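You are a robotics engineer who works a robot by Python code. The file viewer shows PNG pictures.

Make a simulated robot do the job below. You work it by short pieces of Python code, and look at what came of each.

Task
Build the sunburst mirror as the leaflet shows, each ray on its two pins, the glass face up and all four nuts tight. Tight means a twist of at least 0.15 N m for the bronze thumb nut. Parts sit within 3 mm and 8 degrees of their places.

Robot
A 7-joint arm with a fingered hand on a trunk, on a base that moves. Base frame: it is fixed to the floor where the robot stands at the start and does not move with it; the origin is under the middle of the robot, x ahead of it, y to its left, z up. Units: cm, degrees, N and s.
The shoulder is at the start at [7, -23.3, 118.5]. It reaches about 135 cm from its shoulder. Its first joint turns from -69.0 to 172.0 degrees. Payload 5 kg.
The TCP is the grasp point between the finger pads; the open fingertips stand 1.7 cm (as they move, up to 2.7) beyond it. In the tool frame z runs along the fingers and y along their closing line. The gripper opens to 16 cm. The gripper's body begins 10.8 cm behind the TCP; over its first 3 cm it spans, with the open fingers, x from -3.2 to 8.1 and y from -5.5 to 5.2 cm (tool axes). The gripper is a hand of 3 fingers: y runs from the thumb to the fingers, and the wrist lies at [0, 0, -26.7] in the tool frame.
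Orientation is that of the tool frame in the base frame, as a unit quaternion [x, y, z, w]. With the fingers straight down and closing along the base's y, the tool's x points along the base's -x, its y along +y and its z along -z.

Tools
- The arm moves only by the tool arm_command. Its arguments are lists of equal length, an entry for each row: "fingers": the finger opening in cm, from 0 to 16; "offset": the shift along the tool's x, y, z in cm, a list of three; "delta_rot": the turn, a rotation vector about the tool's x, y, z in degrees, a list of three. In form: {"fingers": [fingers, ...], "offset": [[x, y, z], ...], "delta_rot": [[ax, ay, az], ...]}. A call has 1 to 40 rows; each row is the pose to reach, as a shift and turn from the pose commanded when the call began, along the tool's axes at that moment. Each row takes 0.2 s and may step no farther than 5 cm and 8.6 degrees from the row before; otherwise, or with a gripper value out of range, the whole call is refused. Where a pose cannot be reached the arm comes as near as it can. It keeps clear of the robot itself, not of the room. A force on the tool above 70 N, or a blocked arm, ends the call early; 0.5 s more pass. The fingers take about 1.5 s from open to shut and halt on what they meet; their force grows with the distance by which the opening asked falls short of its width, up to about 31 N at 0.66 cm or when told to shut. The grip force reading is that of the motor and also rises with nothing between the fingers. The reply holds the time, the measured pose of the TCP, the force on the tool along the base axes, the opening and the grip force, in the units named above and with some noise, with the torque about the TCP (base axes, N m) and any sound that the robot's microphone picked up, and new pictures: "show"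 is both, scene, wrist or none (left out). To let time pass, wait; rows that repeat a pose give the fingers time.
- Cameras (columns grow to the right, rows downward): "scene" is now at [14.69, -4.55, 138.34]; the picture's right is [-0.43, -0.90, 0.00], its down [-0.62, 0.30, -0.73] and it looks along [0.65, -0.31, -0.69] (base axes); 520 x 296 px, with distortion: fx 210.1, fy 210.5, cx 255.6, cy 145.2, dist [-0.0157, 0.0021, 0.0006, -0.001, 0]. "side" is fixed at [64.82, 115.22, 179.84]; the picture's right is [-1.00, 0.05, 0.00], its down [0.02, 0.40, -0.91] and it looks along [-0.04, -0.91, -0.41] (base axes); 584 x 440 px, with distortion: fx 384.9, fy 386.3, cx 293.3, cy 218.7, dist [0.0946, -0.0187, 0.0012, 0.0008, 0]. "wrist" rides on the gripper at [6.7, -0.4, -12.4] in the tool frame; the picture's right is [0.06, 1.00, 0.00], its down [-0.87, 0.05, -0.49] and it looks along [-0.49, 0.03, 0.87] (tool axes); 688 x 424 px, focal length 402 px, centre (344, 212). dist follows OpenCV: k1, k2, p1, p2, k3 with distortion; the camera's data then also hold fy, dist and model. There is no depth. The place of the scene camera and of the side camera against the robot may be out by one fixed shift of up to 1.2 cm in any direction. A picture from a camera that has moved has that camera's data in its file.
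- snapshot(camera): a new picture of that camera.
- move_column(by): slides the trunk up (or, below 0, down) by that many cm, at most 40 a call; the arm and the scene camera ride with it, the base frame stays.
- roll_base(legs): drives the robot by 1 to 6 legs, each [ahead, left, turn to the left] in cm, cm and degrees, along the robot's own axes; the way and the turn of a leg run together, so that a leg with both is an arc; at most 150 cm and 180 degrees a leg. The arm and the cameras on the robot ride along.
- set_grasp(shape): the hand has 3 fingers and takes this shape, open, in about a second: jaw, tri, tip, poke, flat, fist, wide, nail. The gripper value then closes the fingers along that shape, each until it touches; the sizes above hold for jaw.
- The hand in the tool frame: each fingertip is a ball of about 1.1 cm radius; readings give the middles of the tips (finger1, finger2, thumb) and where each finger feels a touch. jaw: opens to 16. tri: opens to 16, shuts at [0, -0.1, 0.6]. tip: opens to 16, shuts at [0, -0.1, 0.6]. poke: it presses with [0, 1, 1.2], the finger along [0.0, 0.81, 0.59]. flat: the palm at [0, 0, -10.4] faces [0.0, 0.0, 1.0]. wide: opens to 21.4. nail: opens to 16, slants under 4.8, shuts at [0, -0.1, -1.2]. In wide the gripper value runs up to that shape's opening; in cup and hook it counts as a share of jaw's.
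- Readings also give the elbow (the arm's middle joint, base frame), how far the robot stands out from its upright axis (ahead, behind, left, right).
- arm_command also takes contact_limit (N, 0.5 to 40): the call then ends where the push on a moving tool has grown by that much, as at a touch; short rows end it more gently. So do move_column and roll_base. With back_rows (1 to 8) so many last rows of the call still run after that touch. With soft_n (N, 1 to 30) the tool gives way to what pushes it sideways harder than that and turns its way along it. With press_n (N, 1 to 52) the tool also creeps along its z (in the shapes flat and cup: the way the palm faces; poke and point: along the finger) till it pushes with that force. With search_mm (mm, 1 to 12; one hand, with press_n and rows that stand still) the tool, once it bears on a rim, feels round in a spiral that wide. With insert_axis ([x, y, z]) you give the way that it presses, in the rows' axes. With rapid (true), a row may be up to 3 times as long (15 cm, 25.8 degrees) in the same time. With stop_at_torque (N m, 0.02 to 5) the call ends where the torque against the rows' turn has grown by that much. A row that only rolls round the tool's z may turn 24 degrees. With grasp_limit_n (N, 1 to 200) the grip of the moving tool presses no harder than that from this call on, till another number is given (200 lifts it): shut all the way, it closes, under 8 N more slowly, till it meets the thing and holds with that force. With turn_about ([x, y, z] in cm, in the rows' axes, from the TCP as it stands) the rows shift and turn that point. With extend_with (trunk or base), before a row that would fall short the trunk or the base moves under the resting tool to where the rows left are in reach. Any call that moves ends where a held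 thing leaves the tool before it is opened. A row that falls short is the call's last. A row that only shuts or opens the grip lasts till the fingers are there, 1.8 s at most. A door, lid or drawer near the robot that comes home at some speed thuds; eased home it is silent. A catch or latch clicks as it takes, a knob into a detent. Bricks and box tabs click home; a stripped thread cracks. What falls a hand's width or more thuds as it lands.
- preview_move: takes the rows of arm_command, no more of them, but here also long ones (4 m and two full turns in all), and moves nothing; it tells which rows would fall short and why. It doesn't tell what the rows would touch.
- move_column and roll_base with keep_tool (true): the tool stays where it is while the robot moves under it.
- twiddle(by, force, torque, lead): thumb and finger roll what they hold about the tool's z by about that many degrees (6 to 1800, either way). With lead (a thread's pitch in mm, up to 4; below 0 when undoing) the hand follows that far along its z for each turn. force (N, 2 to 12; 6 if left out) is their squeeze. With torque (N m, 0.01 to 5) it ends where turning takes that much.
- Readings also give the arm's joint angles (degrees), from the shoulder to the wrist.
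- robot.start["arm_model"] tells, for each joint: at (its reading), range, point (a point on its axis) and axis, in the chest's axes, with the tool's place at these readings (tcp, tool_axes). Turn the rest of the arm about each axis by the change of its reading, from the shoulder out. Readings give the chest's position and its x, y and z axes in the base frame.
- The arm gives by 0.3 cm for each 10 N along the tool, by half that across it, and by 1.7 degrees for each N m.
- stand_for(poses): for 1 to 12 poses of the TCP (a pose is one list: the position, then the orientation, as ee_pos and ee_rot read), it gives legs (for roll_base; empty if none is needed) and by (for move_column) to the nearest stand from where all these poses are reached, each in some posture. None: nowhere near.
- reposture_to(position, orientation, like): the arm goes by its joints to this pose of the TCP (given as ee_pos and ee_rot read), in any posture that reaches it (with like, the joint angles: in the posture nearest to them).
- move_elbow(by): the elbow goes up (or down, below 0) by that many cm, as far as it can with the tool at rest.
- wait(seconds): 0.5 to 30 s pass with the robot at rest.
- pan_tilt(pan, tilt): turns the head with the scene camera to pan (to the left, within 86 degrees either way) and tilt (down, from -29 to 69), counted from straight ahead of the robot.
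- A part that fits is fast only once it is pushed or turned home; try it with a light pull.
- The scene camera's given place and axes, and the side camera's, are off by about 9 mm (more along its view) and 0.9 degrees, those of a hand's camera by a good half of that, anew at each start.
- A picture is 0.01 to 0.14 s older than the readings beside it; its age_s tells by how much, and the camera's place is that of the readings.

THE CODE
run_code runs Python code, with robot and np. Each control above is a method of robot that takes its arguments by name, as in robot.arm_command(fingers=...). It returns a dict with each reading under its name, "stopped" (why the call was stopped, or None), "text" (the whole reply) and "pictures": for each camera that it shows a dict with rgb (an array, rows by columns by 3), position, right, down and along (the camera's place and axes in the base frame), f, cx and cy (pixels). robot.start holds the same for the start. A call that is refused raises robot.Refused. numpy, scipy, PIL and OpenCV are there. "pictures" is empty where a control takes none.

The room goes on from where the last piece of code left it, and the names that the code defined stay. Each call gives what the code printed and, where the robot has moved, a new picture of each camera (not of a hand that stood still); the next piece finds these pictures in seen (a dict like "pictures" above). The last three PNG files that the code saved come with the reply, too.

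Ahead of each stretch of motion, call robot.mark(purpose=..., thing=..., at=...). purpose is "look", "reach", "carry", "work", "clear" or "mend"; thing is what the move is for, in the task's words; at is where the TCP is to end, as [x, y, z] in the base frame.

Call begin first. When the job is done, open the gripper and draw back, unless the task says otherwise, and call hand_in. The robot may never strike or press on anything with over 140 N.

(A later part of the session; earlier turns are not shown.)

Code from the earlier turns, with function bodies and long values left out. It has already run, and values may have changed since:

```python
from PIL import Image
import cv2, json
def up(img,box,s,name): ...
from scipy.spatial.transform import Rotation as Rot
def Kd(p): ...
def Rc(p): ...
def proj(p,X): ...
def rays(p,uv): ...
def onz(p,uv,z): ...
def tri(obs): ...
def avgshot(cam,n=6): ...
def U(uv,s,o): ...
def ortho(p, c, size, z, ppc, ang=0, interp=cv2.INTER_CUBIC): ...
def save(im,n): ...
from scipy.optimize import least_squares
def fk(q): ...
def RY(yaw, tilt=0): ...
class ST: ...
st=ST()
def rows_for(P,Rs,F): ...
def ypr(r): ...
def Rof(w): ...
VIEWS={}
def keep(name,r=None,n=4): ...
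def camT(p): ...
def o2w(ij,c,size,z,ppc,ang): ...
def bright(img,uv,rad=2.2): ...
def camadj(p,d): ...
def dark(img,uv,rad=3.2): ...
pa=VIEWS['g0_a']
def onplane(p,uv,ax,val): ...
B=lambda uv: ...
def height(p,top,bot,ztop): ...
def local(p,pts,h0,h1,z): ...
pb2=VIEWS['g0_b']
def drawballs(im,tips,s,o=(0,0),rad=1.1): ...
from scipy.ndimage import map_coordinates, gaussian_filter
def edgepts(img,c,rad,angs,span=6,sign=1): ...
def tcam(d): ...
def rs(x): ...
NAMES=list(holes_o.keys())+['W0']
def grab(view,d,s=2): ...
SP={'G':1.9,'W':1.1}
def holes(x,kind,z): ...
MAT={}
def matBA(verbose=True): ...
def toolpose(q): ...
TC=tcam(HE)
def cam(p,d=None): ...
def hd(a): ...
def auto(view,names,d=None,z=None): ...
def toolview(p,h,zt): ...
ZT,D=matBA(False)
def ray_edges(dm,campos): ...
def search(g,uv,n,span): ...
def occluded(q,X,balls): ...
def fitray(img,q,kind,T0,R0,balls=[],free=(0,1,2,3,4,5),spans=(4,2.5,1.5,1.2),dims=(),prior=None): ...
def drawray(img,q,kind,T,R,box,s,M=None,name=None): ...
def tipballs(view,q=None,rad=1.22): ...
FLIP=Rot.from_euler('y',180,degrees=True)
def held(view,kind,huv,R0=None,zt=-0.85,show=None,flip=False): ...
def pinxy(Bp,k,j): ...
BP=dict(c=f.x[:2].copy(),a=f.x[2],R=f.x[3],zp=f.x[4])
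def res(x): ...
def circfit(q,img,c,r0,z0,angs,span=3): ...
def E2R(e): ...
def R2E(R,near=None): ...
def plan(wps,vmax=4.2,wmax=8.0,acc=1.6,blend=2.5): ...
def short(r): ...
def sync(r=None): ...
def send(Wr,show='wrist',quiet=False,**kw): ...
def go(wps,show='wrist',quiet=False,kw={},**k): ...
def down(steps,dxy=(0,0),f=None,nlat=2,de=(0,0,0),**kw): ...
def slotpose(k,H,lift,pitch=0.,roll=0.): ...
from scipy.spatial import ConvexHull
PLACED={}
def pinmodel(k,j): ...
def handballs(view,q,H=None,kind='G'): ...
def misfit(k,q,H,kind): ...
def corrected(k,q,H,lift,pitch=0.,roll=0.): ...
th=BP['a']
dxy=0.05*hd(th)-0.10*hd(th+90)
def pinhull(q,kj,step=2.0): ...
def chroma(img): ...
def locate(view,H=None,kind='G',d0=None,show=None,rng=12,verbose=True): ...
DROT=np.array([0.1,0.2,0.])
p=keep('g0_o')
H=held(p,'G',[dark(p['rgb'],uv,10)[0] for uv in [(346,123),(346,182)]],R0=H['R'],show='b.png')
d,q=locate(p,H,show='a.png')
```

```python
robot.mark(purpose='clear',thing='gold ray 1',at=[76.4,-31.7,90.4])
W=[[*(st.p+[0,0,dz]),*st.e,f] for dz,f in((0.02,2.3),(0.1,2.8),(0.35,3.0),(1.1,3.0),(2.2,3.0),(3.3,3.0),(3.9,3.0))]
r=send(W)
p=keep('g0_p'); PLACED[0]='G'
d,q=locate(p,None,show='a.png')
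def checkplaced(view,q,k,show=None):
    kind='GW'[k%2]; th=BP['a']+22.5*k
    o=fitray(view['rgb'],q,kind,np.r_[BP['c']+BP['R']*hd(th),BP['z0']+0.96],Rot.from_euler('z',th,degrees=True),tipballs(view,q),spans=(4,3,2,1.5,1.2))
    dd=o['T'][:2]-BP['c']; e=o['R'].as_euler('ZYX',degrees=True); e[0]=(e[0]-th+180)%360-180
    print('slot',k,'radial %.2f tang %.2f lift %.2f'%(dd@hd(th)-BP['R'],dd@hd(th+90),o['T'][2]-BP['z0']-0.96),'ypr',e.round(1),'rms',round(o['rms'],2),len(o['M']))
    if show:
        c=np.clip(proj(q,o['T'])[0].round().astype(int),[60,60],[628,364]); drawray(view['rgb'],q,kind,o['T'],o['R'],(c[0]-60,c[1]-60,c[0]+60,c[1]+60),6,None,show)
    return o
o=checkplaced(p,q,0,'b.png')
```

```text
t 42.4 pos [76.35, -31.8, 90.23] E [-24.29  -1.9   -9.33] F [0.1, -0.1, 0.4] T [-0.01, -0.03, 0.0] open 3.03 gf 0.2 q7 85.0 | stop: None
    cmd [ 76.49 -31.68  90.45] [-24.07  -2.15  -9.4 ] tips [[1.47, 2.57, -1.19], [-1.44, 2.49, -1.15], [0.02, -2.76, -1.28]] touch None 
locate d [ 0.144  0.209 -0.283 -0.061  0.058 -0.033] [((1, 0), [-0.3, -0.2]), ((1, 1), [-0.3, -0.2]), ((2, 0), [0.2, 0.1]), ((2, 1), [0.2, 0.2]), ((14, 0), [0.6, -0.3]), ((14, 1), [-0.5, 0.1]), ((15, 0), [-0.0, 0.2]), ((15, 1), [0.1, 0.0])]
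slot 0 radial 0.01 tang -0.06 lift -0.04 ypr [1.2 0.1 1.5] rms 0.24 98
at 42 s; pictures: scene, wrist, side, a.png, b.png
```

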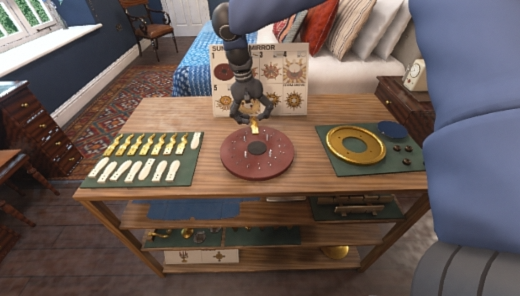

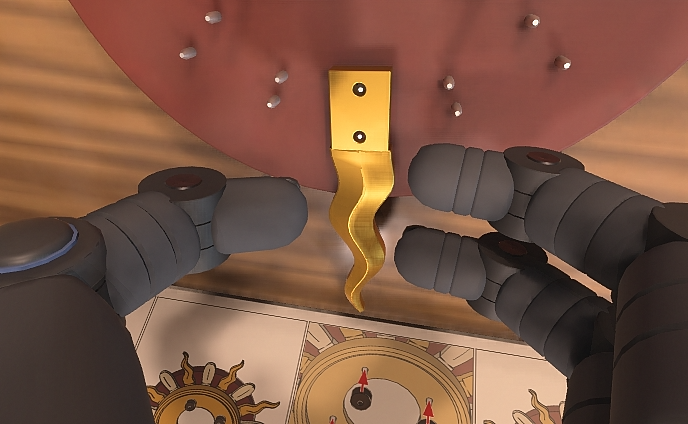

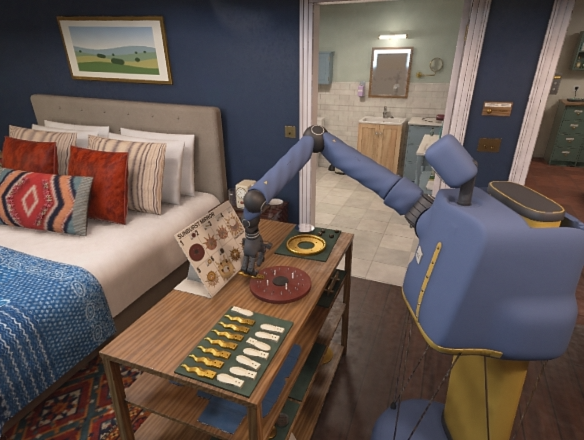

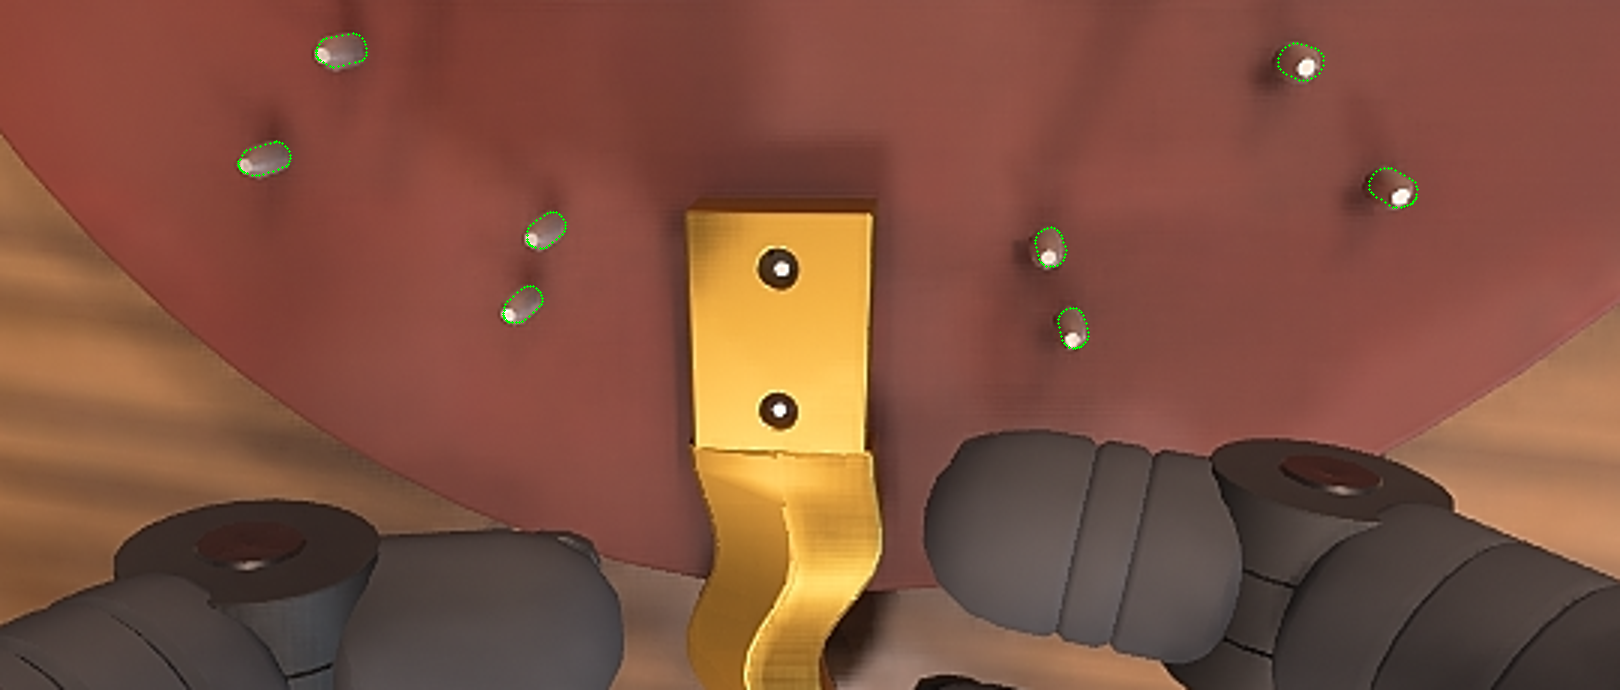

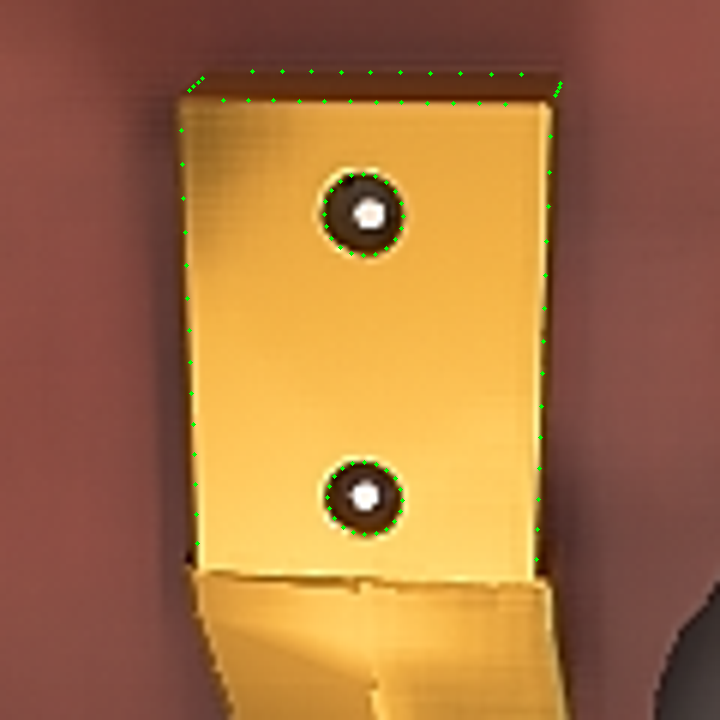

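```python
PLACED[0]=o
DROT=np.array([0.17,0.2,-0.2])
qa=cam(pa,D['g0_a']); qb2=cam(pb2,D['g0_b'])
def inray(n,X):
    x=MAT[n]; d=np.atleast_2d(X)[:,:2]-x[:2]; return np.c_[d@hd(x[2]),d@hd(x[2]+90)]
tipb=onz(qa,U((830+1092-830,33),7,(290,300))-np.array([830/7,0]),84.68); print(tipb,inray('W0',tipb),inray('G1',tipb))
tipb=onz(qb2,U((669,629),2,(0,0)),84.68); print(tipb,inray('W0',tipb),inray('G1',tipb))
print('mat edge',inray('G1',onz(qa,[U((610,51),2,(0,0)),U((580,812),2,(0,0))],84.68)))
for n in NAMES: print(n,inray('G1',MAT[n][:2])[0],round(MAT[n][2]-MAT['G1'][2],1))
print('base c',inray('G1',BP['c']))
for k in (2,4,6,8,10,12,14):
    P,R=slotpose(k,dict(T=np.array([1.6,-0.3,-1.0]),R=FLIP),1.0); th=BP['a']+22.5*k
    for yaw in ([th] if k<12 else [th,th-360]):
        n=int(abs(yaw-st.e[0])/60)+1
        rr=rows_for([st.p+(P-st.p)*(i+1)/n for i in range(n)],[E2R([st.e[0]+(yaw-st.e[0])*(i+1)/n,0,0]) for i in range(n)],[3]*n)
        print(k,yaw,robot.preview_move(**rr)['text'].split('fingertips')[0])
```

```text
[[76.752 -6.956 84.68 ]] [[ 7.379 -0.1  ]] [[ 1.279 -4.576]]
[[76.722 -7.026 84.68 ]] [[ 7.377 -0.024]] [[ 1.28  -4.653]]
mat edge [[-14.97   -6.764]
 [ 11.784  -6.7  ]]
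G0 [-10.897  -4.795] 1.7
G1 [0. 0.] 0.0
G2 [0.003 4.41 ] 0.1
G3 [0.007 8.803] -0.9
G4 [ 0.007 13.217] 0.1
G5 [ 0.005 17.642] 0.8
G6 [ 0.086 22.008] 0.4
G7 [ 0.012 26.472] 0.4
W1 [-11.919  -0.013] -0.3
W2 [-11.921   4.382] 0.1
W3 [-5.501  8.951] 173.5
W4 [-11.927  13.203] -0.2
W5 [-11.244  18.184] -12.4
W6 [-11.93   22.033] 1.9
W7 [-9.74  26.262] -4.7
W0 [ 8.657 -4.729] 179.6
base c [[ -0.188 -28.318]]
2 23.961632815354893 every row is in reach

4 68.96163281535489 every row is in reach

6 113.96163281535489 every row is in reach

8 158.9616328153549 would fall short: row 4 (row 4: joint 5, 7 at its end (1 is at the shoulder); short by 2.0 cm and 108.0 degrees; another posture of the arm reaches the last pose; with extend_with the robot looks for a place from which the rows are in reach)

10 203.9616328153549 would fall short: row 4 (row 4: joint 5, 7 at its end (1 is at the shoulder); short by 1.0 cm and 54.0 degrees; another posture of the arm reaches the last pose; with extend_with the robot looks for a place from which the rows are in reach)

12 248.9616328153549 would fall short: row 4, 5 (row 4: joint 5, 7 at its end (1 is at the shoulder); short by 0.6 cm and 51.0 degrees; another posture of the arm reaches the last pose; with extend_with the robot looks for a place from which the rows are in reach)

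12 -111.0383671846451 every row is in reach

14 293.9616328153549 would fall short: row 4, 5 (row 4: joint 5, 7 at its end (1 is at the shoulder); short by 0.3 cm and 53.0 degrees; another posture of the arm reaches the last pose; with extend_with the robot looks for a place from which the rows are in reach)

14 -66.0383671846451 every row is in reach
at 42 s; pictures: scene, wrist, side
```

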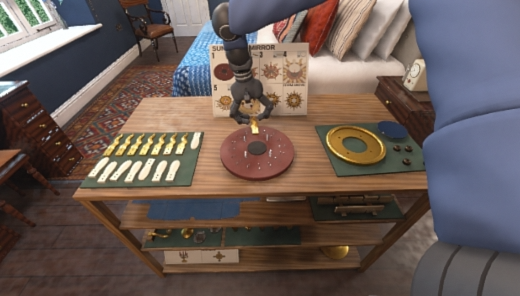

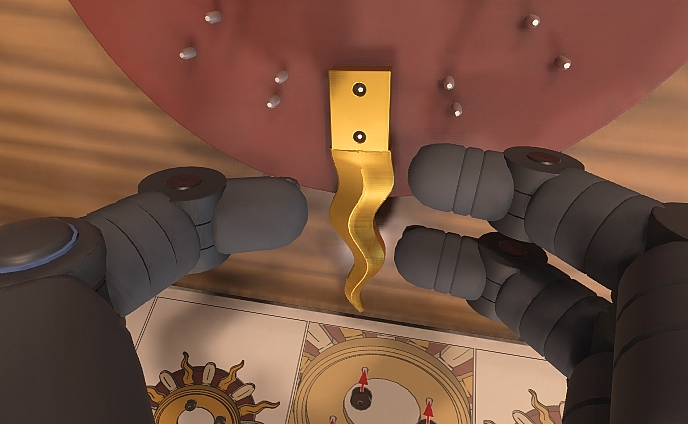

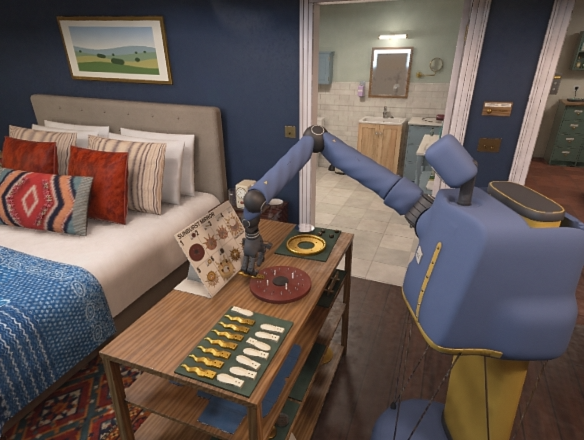

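```python
def rows_for(P,Rs,F):
    off=[list(map(float,st.R.inv().apply(p-st.p))) for p in P]; dr=[];prev=np.zeros(3)
    for R in Rs:
        v=(st.R.inv()*R).as_rotvec(); n=np.linalg.norm(v)
        if n>1e-6:
            alt=v*(1-2*np.pi/n)
            if np.linalg.norm(alt-prev)<np.linalg.norm(v-prev): v=alt
        prev=v; dr.append(list(map(float,np.degrees(v))))
    return dict(fingers=[float(f) for f in F],offset=off,delta_rot=dr)
def at(n,s,l,z):
    x=MAT[n] if isinstance(n,str) else n
    return np.r_[x[:2]+s*hd(x[2])+l*hd(x[2]+90),z]
a=MAT['G1'][2]
sync()
robot.mark(purpose='work',thing='pale ray beside gold ray 2 (make room for the thumb)',at=[*map(float,at('G1',0.75,-7.5,84.8))])
W1=plan([(*at('G1',-2.2,-13,90.3),a,0,-2,3.0),(*at('G1',-2.2,-7.5,87.5),a,0,0,3.0),(*at('G1',-2.1,-7.5,84.8),a,0,0,3.0)],acc=1.3,blend=[3,1.5])
W2=[[*at('G1',s,-7.5,84.8),a,0,0,3.0] for s in(-1.7,-1.2,-0.6,0.0,0.5,0.75)]
r=send(np.r_[W1,W2])
robot.mark(purpose='reach',thing='gold ray 2',at=[*map(float,at('G1',1.6,-2.6,84.6))])
r=go([(*at('G1',0.5,-7.3,86.8),a,0,1,3.0),(*at('G1',1.5,-0.8,86.8),a,0,2,3.0),(*at('G1',1.6,-0.38,86.4),a,0,2,3.0)],acc=1.0,blend=1.0)
p=keep('g1_a'); up(p['rgb'],(0,0,688,424),2,'a.png')
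```

```text
t 45.9 pos [75.29, -9.6, 84.74] E [-24.24   0.04  -0.36] F [1.2, 0.2, -0.8] T [0.01, -0.01, 0.0] open 3.03 gf 0.0 q7 102.2 | stop: None
    cmd [75.07 -9.41 84.8 ] [-24.15   0.     0.  ] tips [[1.47, 2.57, -1.19], [-1.44, 2.49, -1.15], [0.02, -2.76, -1.28]] touch None 
t 47.6 pos [78.87, -3.39, 86.41] E [-24.24   0.06   1.39] F [-0.1, 0.4, -0.6] T [-0.04, 0.04, 0.01] open 3.03 gf 0.0 q7 102.4 | stop: None
    cmd [78.76 -3.26 86.4 ] [-24.15   0.     2.  ] tips [[1.47, 2.57, -1.19], [-1.44, 2.49, -1.15], [0.02, -2.76, -1.28]] touch None
at 48 s; pictures: scene, wrist, side, a.png
```

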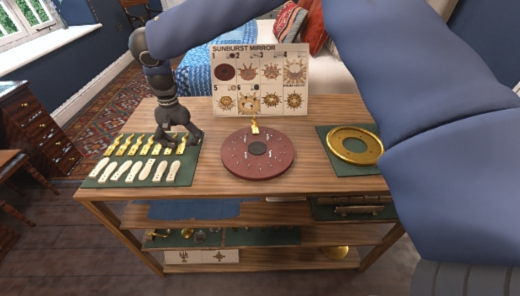

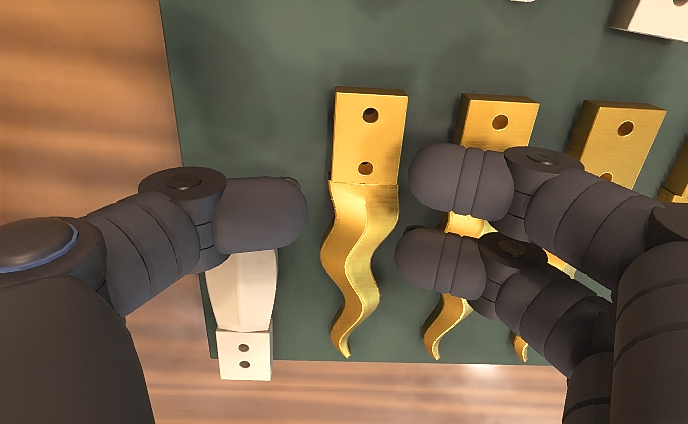

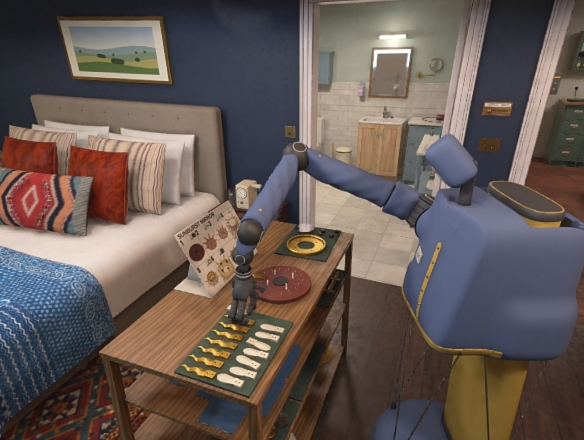

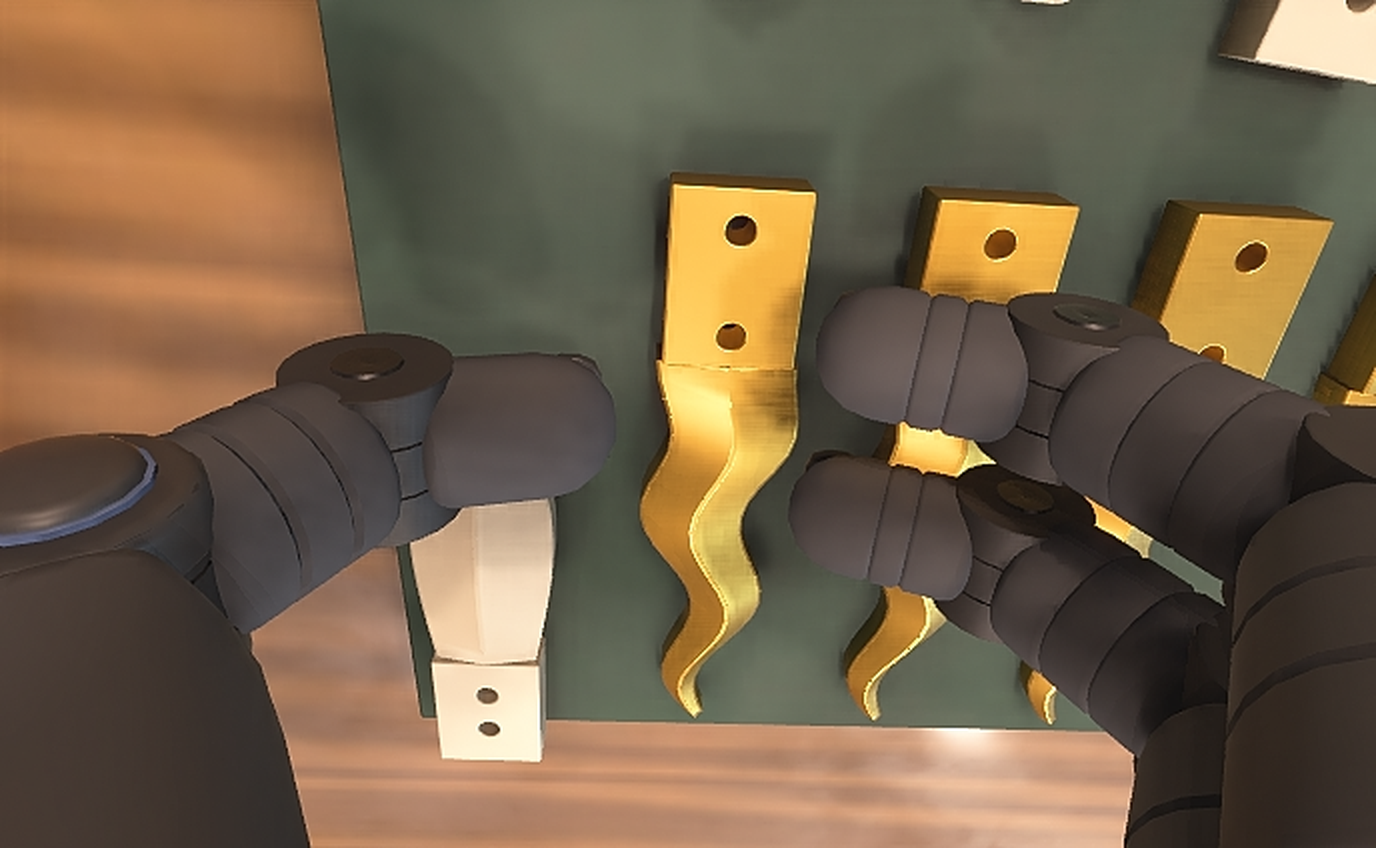

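```python
def tcpcam(view):
    q=cam(view,np.r_[DROT,0,0,0]); return q
def seeflat(view,n,x=None,freez=True,show=None,q=None,rng=14):
    q=q or tcpcam(view); x=MAT[n] if x is None else x; kind=n[0]
    # coarse: slide the two holes' pattern over the picture
    g=gaussian_filter(view['rgb'][...,:2].astype(float).mean(2),0.8); B=tipballs(view,q); best=(-1e9,)
    Hs=holes(x,kind,ZT); ang=np.radians(np.arange(0,360,30)); ring=np.c_[np.cos(ang),np.sin(ang),0*ang]
    vis=[h for h in Hs if not occluded(q,h,B)]
    Pin=np.concatenate([h+ring*0.16 for h in vis]); Pout=np.concatenate([h+ring*0.4 for h in vis]); st_=rng/28
    for dx in np.arange(-st_,st_+.01,0.06):
        for dy in np.arange(-st_,st_+.01,0.06):
            a=proj(q,Pin+[dx,dy,0]);b=proj(q,Pout+[dx,dy,0]); s=np.minimum(map_coordinates(g,[b[:,1],b[:,0]],order=1)-map_coordinates(g,[a[:,1],a[:,0]],order=1),60).mean()
            if s>best[0]: best=(s,dx,dy)
    o=fitray(view['rgb'],q,kind,[x[0]+best[1],x[1]+best[2],ZT],Rot.from_euler('z',x[2],degrees=True),B,free=(0,1,2,5) if freez else(0,1,5),spans=(4,3,2,1.5,1.2))
    y=o['R'].as_euler('ZYX',degrees=True)[0]; y+=360*np.round((x[2]-y)/360); o['x']=np.r_[o['T'][:2],y]
    print(n,'at',o['x'].round(2),'z',o['T'][2].round(2),'moved',(o['x']-x).round(2),'rms',round(o['rms'],2),len(o['M']))
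    if show:
        c=np.clip(proj(q,o['T'])[0].round().astype(int),[70,70],[618,354]); drawray(view['rgb'],q,kind,o['T'],o['R'],(c[0]-70,c[1]-70,c[0]+70,c[1]+70),5,None,show)
    return o
p=VIEWS['g1_a']; q=tcpcam(p)
X=onz(q,[U((489,728),2,(0,0)),U((487,695),2,(0,0))],ZT); dd=X[1]-X[0]; MAT['W0']=np.r_[X.mean(0)[:2],np.degrees(np.arctan2(dd[1],dd[0]))]
ow=seeflat(p,'W0',freez=False); MAT['W0']=ow['x']; print(inray('G1',at('W0',7.38,0,0)))
o=seeflat(p,'G1')
def scoop(view,o,sc=1.6,slide=2.1,l0=-0.38,roll=2.0,zend=-0.95,f=3.0):
    P,R=toolpose(tcpcam(view)); x=o['x']; zt=o['T'][2]; e_now=R2E(R,st.e[0]); de=np.array([x[2],0,roll])-e_now
    prof=[(0,0.35),(0,-0.1),(0,-0.42),(0.12,-0.55),(0.3,-0.68),(0.55,-0.82),(0.8,zend+0.04),(0.95,zend),(1,zend)]
    W=[[*(st.p+at(x,sc,l0-a*slide,zt+dz)-P),*(st.e+de*min(1,(i+1)/2)),f] for i,(a,dz) in enumerate(prof)]
    return send(W,contact_limit=6)
r=scoop(p,o)
p=keep('g1_b'); up(p['rgb'],(0,0,688,424),2,'a.png')
```

```text
W0 at [ 85.   -11.11 154.8 ] z 85.64 moved [ 0.03 -0.    0.16] rms 0.18 88
[[ 3.124 -4.855]]
G1 at [ 77.36  -2.37 -24.25] z 85.59 moved [-0.1  -0.11 -0.1 ] rms 0.26 98
t 49.4 pos [78.51, -3.75, 85.19] E [-24.38  -0.44   2.32] F [-0.5, -0.2, -0.3] T [-0.03, -0.01, -0.03] open 3.03 gf 0.0 q7 102.9 | stop: stopped in row 6: the force on the tool changed by as much as was asked; the commanded pose now lies on the row's line, as far along as the tool got
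    cmd [78.6  -3.26 85.19] [-23.97  -0.32   2.54] tips [[1.47, 2.57, -1.19], [-1.44, 2.49, -1.15], [0.02, -2.76, -1.28]] touch None
at 49 s; pictures: scene, wrist, side, a.png
```

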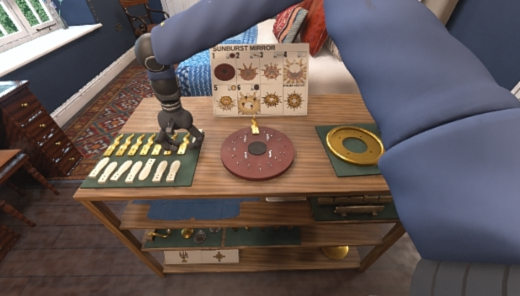

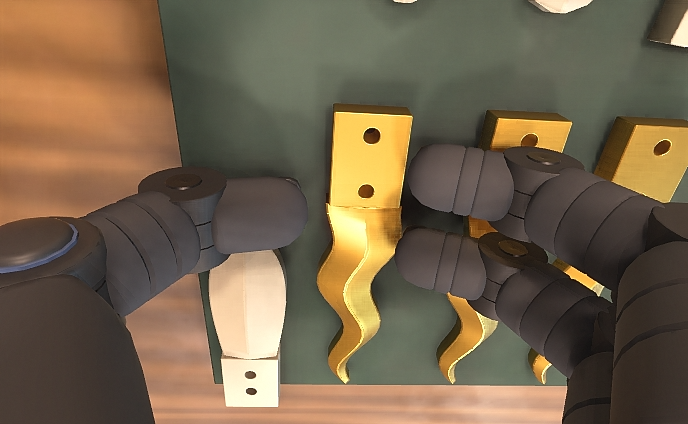

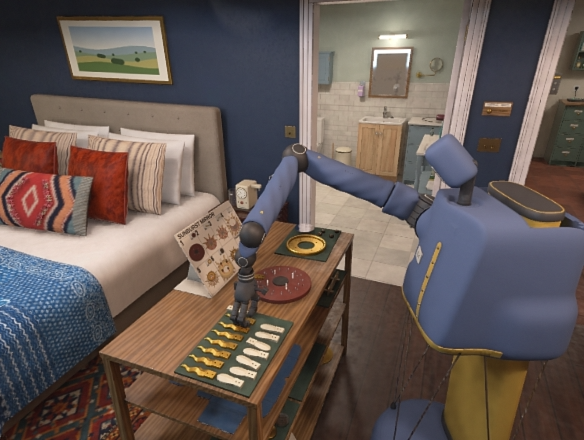

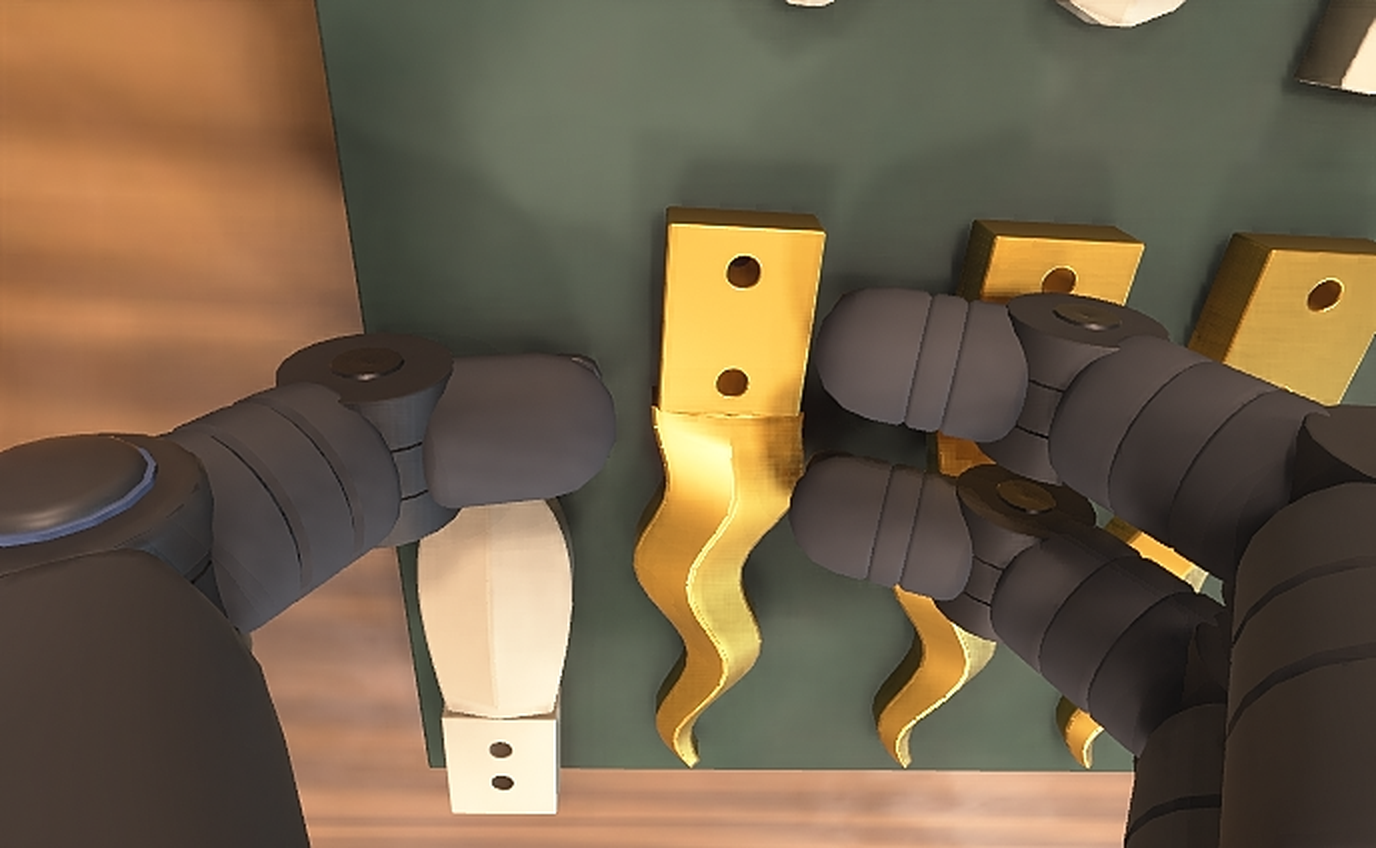

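```python
p=VIEWS['g1_b']; o=seeflat(p,'G1',show='a.png'); ow=seeflat(p,'W0',freez=False)
P,R=toolpose(tcpcam(p)); print('G1 in tool',R.inv().apply(o['T']-P), 'TCP in G1',inray('G1',P))
pa1=VIEWS['g1_a']
for v in(pa1,p):
    q=tcpcam(v)
    for n in('G2','G3'):
        uv=proj(q,holes(MAT[n],'G',85.6)[0])[0]; h=dark(v['rgb'],uv,10)[0]; print(n,inray(n,onz(q,h,85.59)))
print(st.last['text'])
```

```text
G1 at [ 77.22  -2.89 -24.42] z 85.66 moved [-0.23 -0.63 -0.27] rms 0.24 98
W0 at [ 85.11 -11.17 154.66] z 85.64 moved [ 0.11 -0.06 -0.15] rms 0.13 88
G1 in tool [ 1.479  0.278 -0.488] TCP in G1 [[ 1.522 -0.938]]
G2 [[-0.993 -0.155]]
G3 [[-0.987 -0.167]]
G2 [[-0.831 -0.032]]
G3 [[-0.89  -0.027]]
t: 49.4
ee_pos: [78.51, -3.75, 85.19]
ee_rot: [0.211, 0.977, 0.019, 0.008]
ft_force: [-0.5, -0.2, -0.3]
wrist_torque: [-0.03, -0.01, -0.03]
opening: 3.03
grasp_force: 0.0
shape: nail
fingertips: [[1.47, 2.57, -1.19], [-1.44, 2.49, -1.15], [0.02, -2.76, -1.28]]
joint angles: [113.2, 19.7, -121.7, 99.6, -61.2, 16.4, 102.9]
elbow: [57.58, -39.17, 138.44]
joints allow a turn about the tool's z of: [70.0, -280.0]
trunk travel left (down, up): [-57.8, 36.2]
robot x, y, heading: [-0.24, -0.13, -0.0]
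stands out: [84.5, 28.0, 28.0, 48.7]
chest position: [0.65, -0.32, 118.67]
chest axes: [[1.0, -0.0001, -0.0051], [0.0001, 1.0, 0.0026], [0.0051, -0.0026, 1.0]]
head pan, tilt: [-25.6, 43.2]
stopped in row 6: the force on the tool changed by as much as was asked; the commanded pose now lies on the row's line, as far along as the tool got
at 49 s; pictures: a.png
```

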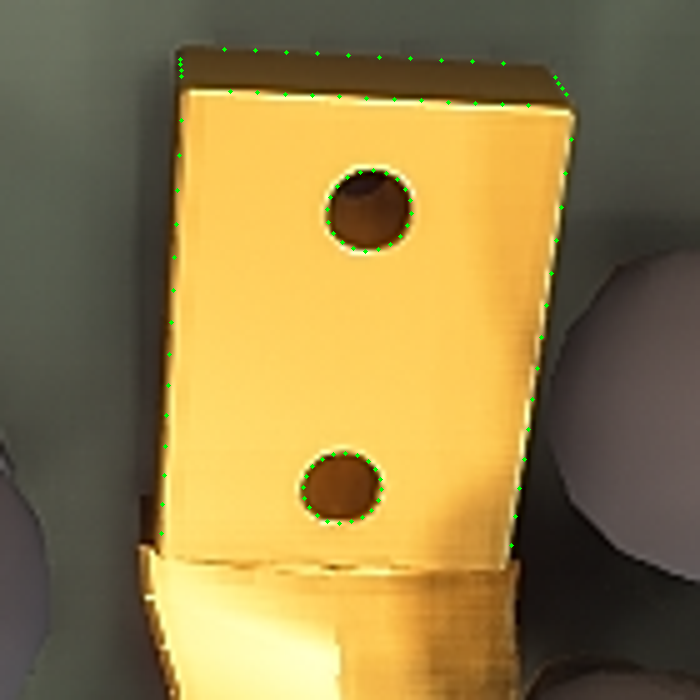

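```python
sync(); P,R=toolpose(tcpcam(p)); x=MAT['G1'].copy()
prof=[(-1.35,85.17),(-1.8,85.1),(-2.2,84.98),(-2.45,84.85),(-2.5,84.74)]
W=[[*(st.p+at(x,1.55,l,z)-P),*st.e,3.0] for l,z in prof]
r=send(W,contact_limit=6,show=None)
r=send([[*st.p,*st.e,3.0]]*3,press_n=3)
p=keep('g1_c'); up(p['rgb'],(0,0,688,424),2,'a.png'); 
o=seeflat(p,'G1',x=np.r_[at(x,0,-2.2,0)[:2],x[2]]); P,R=toolpose(tcpcam(p)); print('G1 in tool',R.inv().apply(o['T']-P))
```

```text
t 50.7 pos [77.95, -4.78, 84.87] E [-24.27  -0.55   2.35] F [-0.1, 1.1, 0.6] T [-0.04, 0.0, -0.01] open 3.04 gf 0.1 q7 102.6 | stop: None
    cmd [77.9  -5.19 84.77] [-24.38  -0.44   2.32] tips [[1.47, 2.57, -1.19], [-1.44, 2.49, -1.15], [0.01, -2.62, -1.37]] touch [None, None, [-0.04, -2.75, -0.25]] 
t 51.5 pos [77.92, -4.78, 84.84] E [-24.27  -0.46   2.21] F [1.2, 0.4, 4.1] T [-0.11, 0.03, 0.03] open 3.02 gf 0.1 q7 102.6 | stop: None
    cmd [77.9  -5.19 84.84] [-24.38  -0.44   2.32] tips [[1.47, 2.57, -1.19], [-1.44, 2.49, -1.15], [0.01, -2.62, -1.37]] touch [None, None, [-0.02, -2.74, -0.17]] 
G1 at [ 76.47  -4.57 -15.79] z 85.73 moved [-0.09 -0.31  8.36] rms 0.2 98
G1 in tool [ 1.353 -0.368 -0.938]
at 52 s; pictures: scene, wrist, side, a.png
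```

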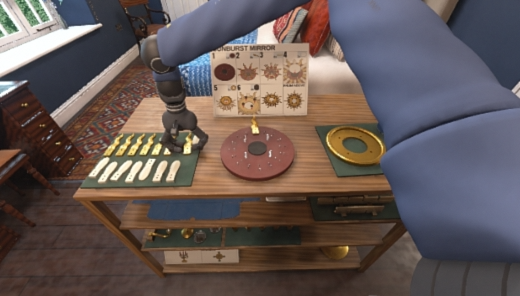

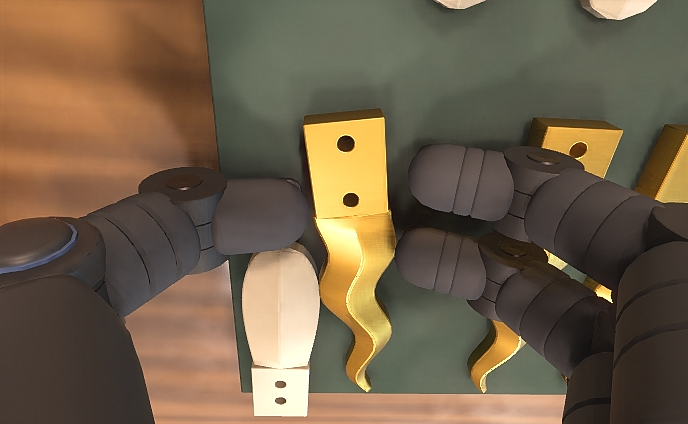

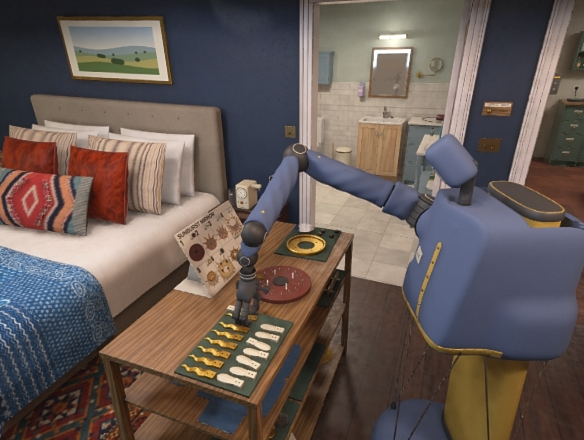

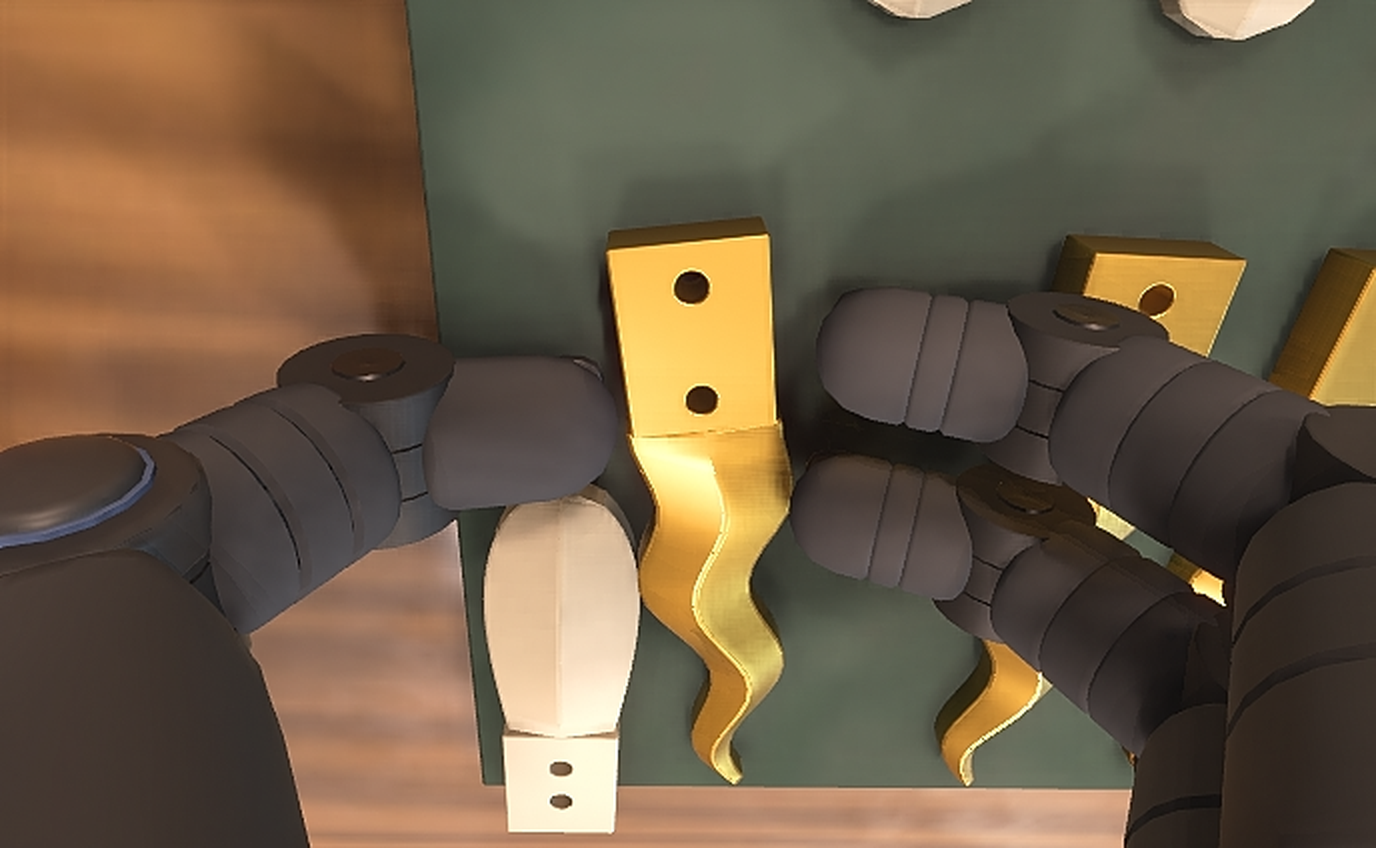

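```python
def holes_in_hand(view,kind,guess):
    g=gaussian_filter(view['rgb'][...,:2].astype(float).mean(2),0.8); ang=np.radians(np.arange(0,360,30)); ring=np.c_[np.cos(ang),np.sin(ang),0*ang]; best=(-1e9,)
    for yaw in np.arange(-12,12.1,2):
        Rr=FLIP*Rot.from_euler('z',yaw,degrees=True); Hs=Rr.apply([[-SP[kind]/2,0,0],[SP[kind]/2,0,0]])+guess
        Pin=np.concatenate([h+ring*0.16 for h in Hs]); Pout=np.concatenate([h+ring*0.4 for h in Hs])
        for dx in np.arange(-0.9,0.91,0.1):
            for dy in np.arange(-0.8,0.81,0.1):
                a=proj(TC,Pin+[dx,dy,0]);b=proj(TC,Pout+[dx,dy,0]); s=np.minimum(map_coordinates(g,[b[:,1],b[:,0]],order=1)-map_coordinates(g,[a[:,1],a[:,0]],order=1),80).mean()
                if s>best[0]: best=(s,Hs+[dx,dy,0])
    rad=401.5*0.27/((best[1][0]-TC['position'])@TC['along'])
    return [dark(view['rgb'],uv,rad*1.25)[0] for uv in proj(TC,best[1])],best[0]
def seeheld(view,kind,prev=None,sc=1.6,show=None):
    guess=np.array([sc,-0.3,-0.9]) if prev is None else prev['T']
    h,s=holes_in_hand(view,kind,guess)
    if s<35: print('HOLES WEAK',s)
    return held(view,kind,h,R0=None if prev is None else prev['R'],zt=guess[2],show=show)
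r=send([[*st.p,*st.e,0]],grasp_limit_n=7,press_n=3)
p=keep('g1_d',n=2); H=seeheld(p,'G')
robot.mark(purpose='carry',thing='gold ray 2',at=[*map(float,BP['c']+10.8*hd(BP['a']+45)),86.2])
r=down([-0.4,-0.8,-0.8,-0.8])
p=keep('g1_e'); H=seeheld(p,'G',H,show='a.png')
```

```text
t 52.4 pos [77.94, -4.78, 84.85] E [-24.27  -0.46   2.21] F [0.2, 1.0, 3.3] T [-0.02, 0.01, -0.01] open 2.23 gf 6.4 q7 102.6 | stop: None
    cmd [77.9  -5.19 84.85] [-24.38  -0.44   2.32] tips [[1.48, 1.61, -1.07], [-1.49, 2.26, -1.16], [0.01, -2.62, -1.37]] touch [[1.38, 0.68, -1.13], None, [0.03, -2.21, -0.48]] 
held T [ 1.402 -0.546 -0.93 ] yaw,pitch,roll [ 7.606  0.614 -2.472] rms 0.2 87
t 53.6 pos [77.94, -5.01, 87.33] E [-24.25  -0.44   2.32] F [-1.1, 0.8, -1.1] T [-0.01, 0.02, 0.0] open 1.74 gf 7.2 q7 102.4 | stop: None
    cmd [77.9  -5.19 87.65] [-24.38  -0.44   2.32] tips [[1.55, 1.66, -1.2], [-1.47, 1.97, -1.18], [0.05, -2.23, -1.38]] touch [[0.97, 0.89, -0.3], [-1.12, 1.43, -0.16], [0.16, -1.54, -0.28]] 
held T [ 1.42  -0.437 -0.366] yaw,pitch,roll [ 5.978 -1.945 -2.516] rms 0.2 87
at 54 s; pictures: scene, wrist, side, a.png
```

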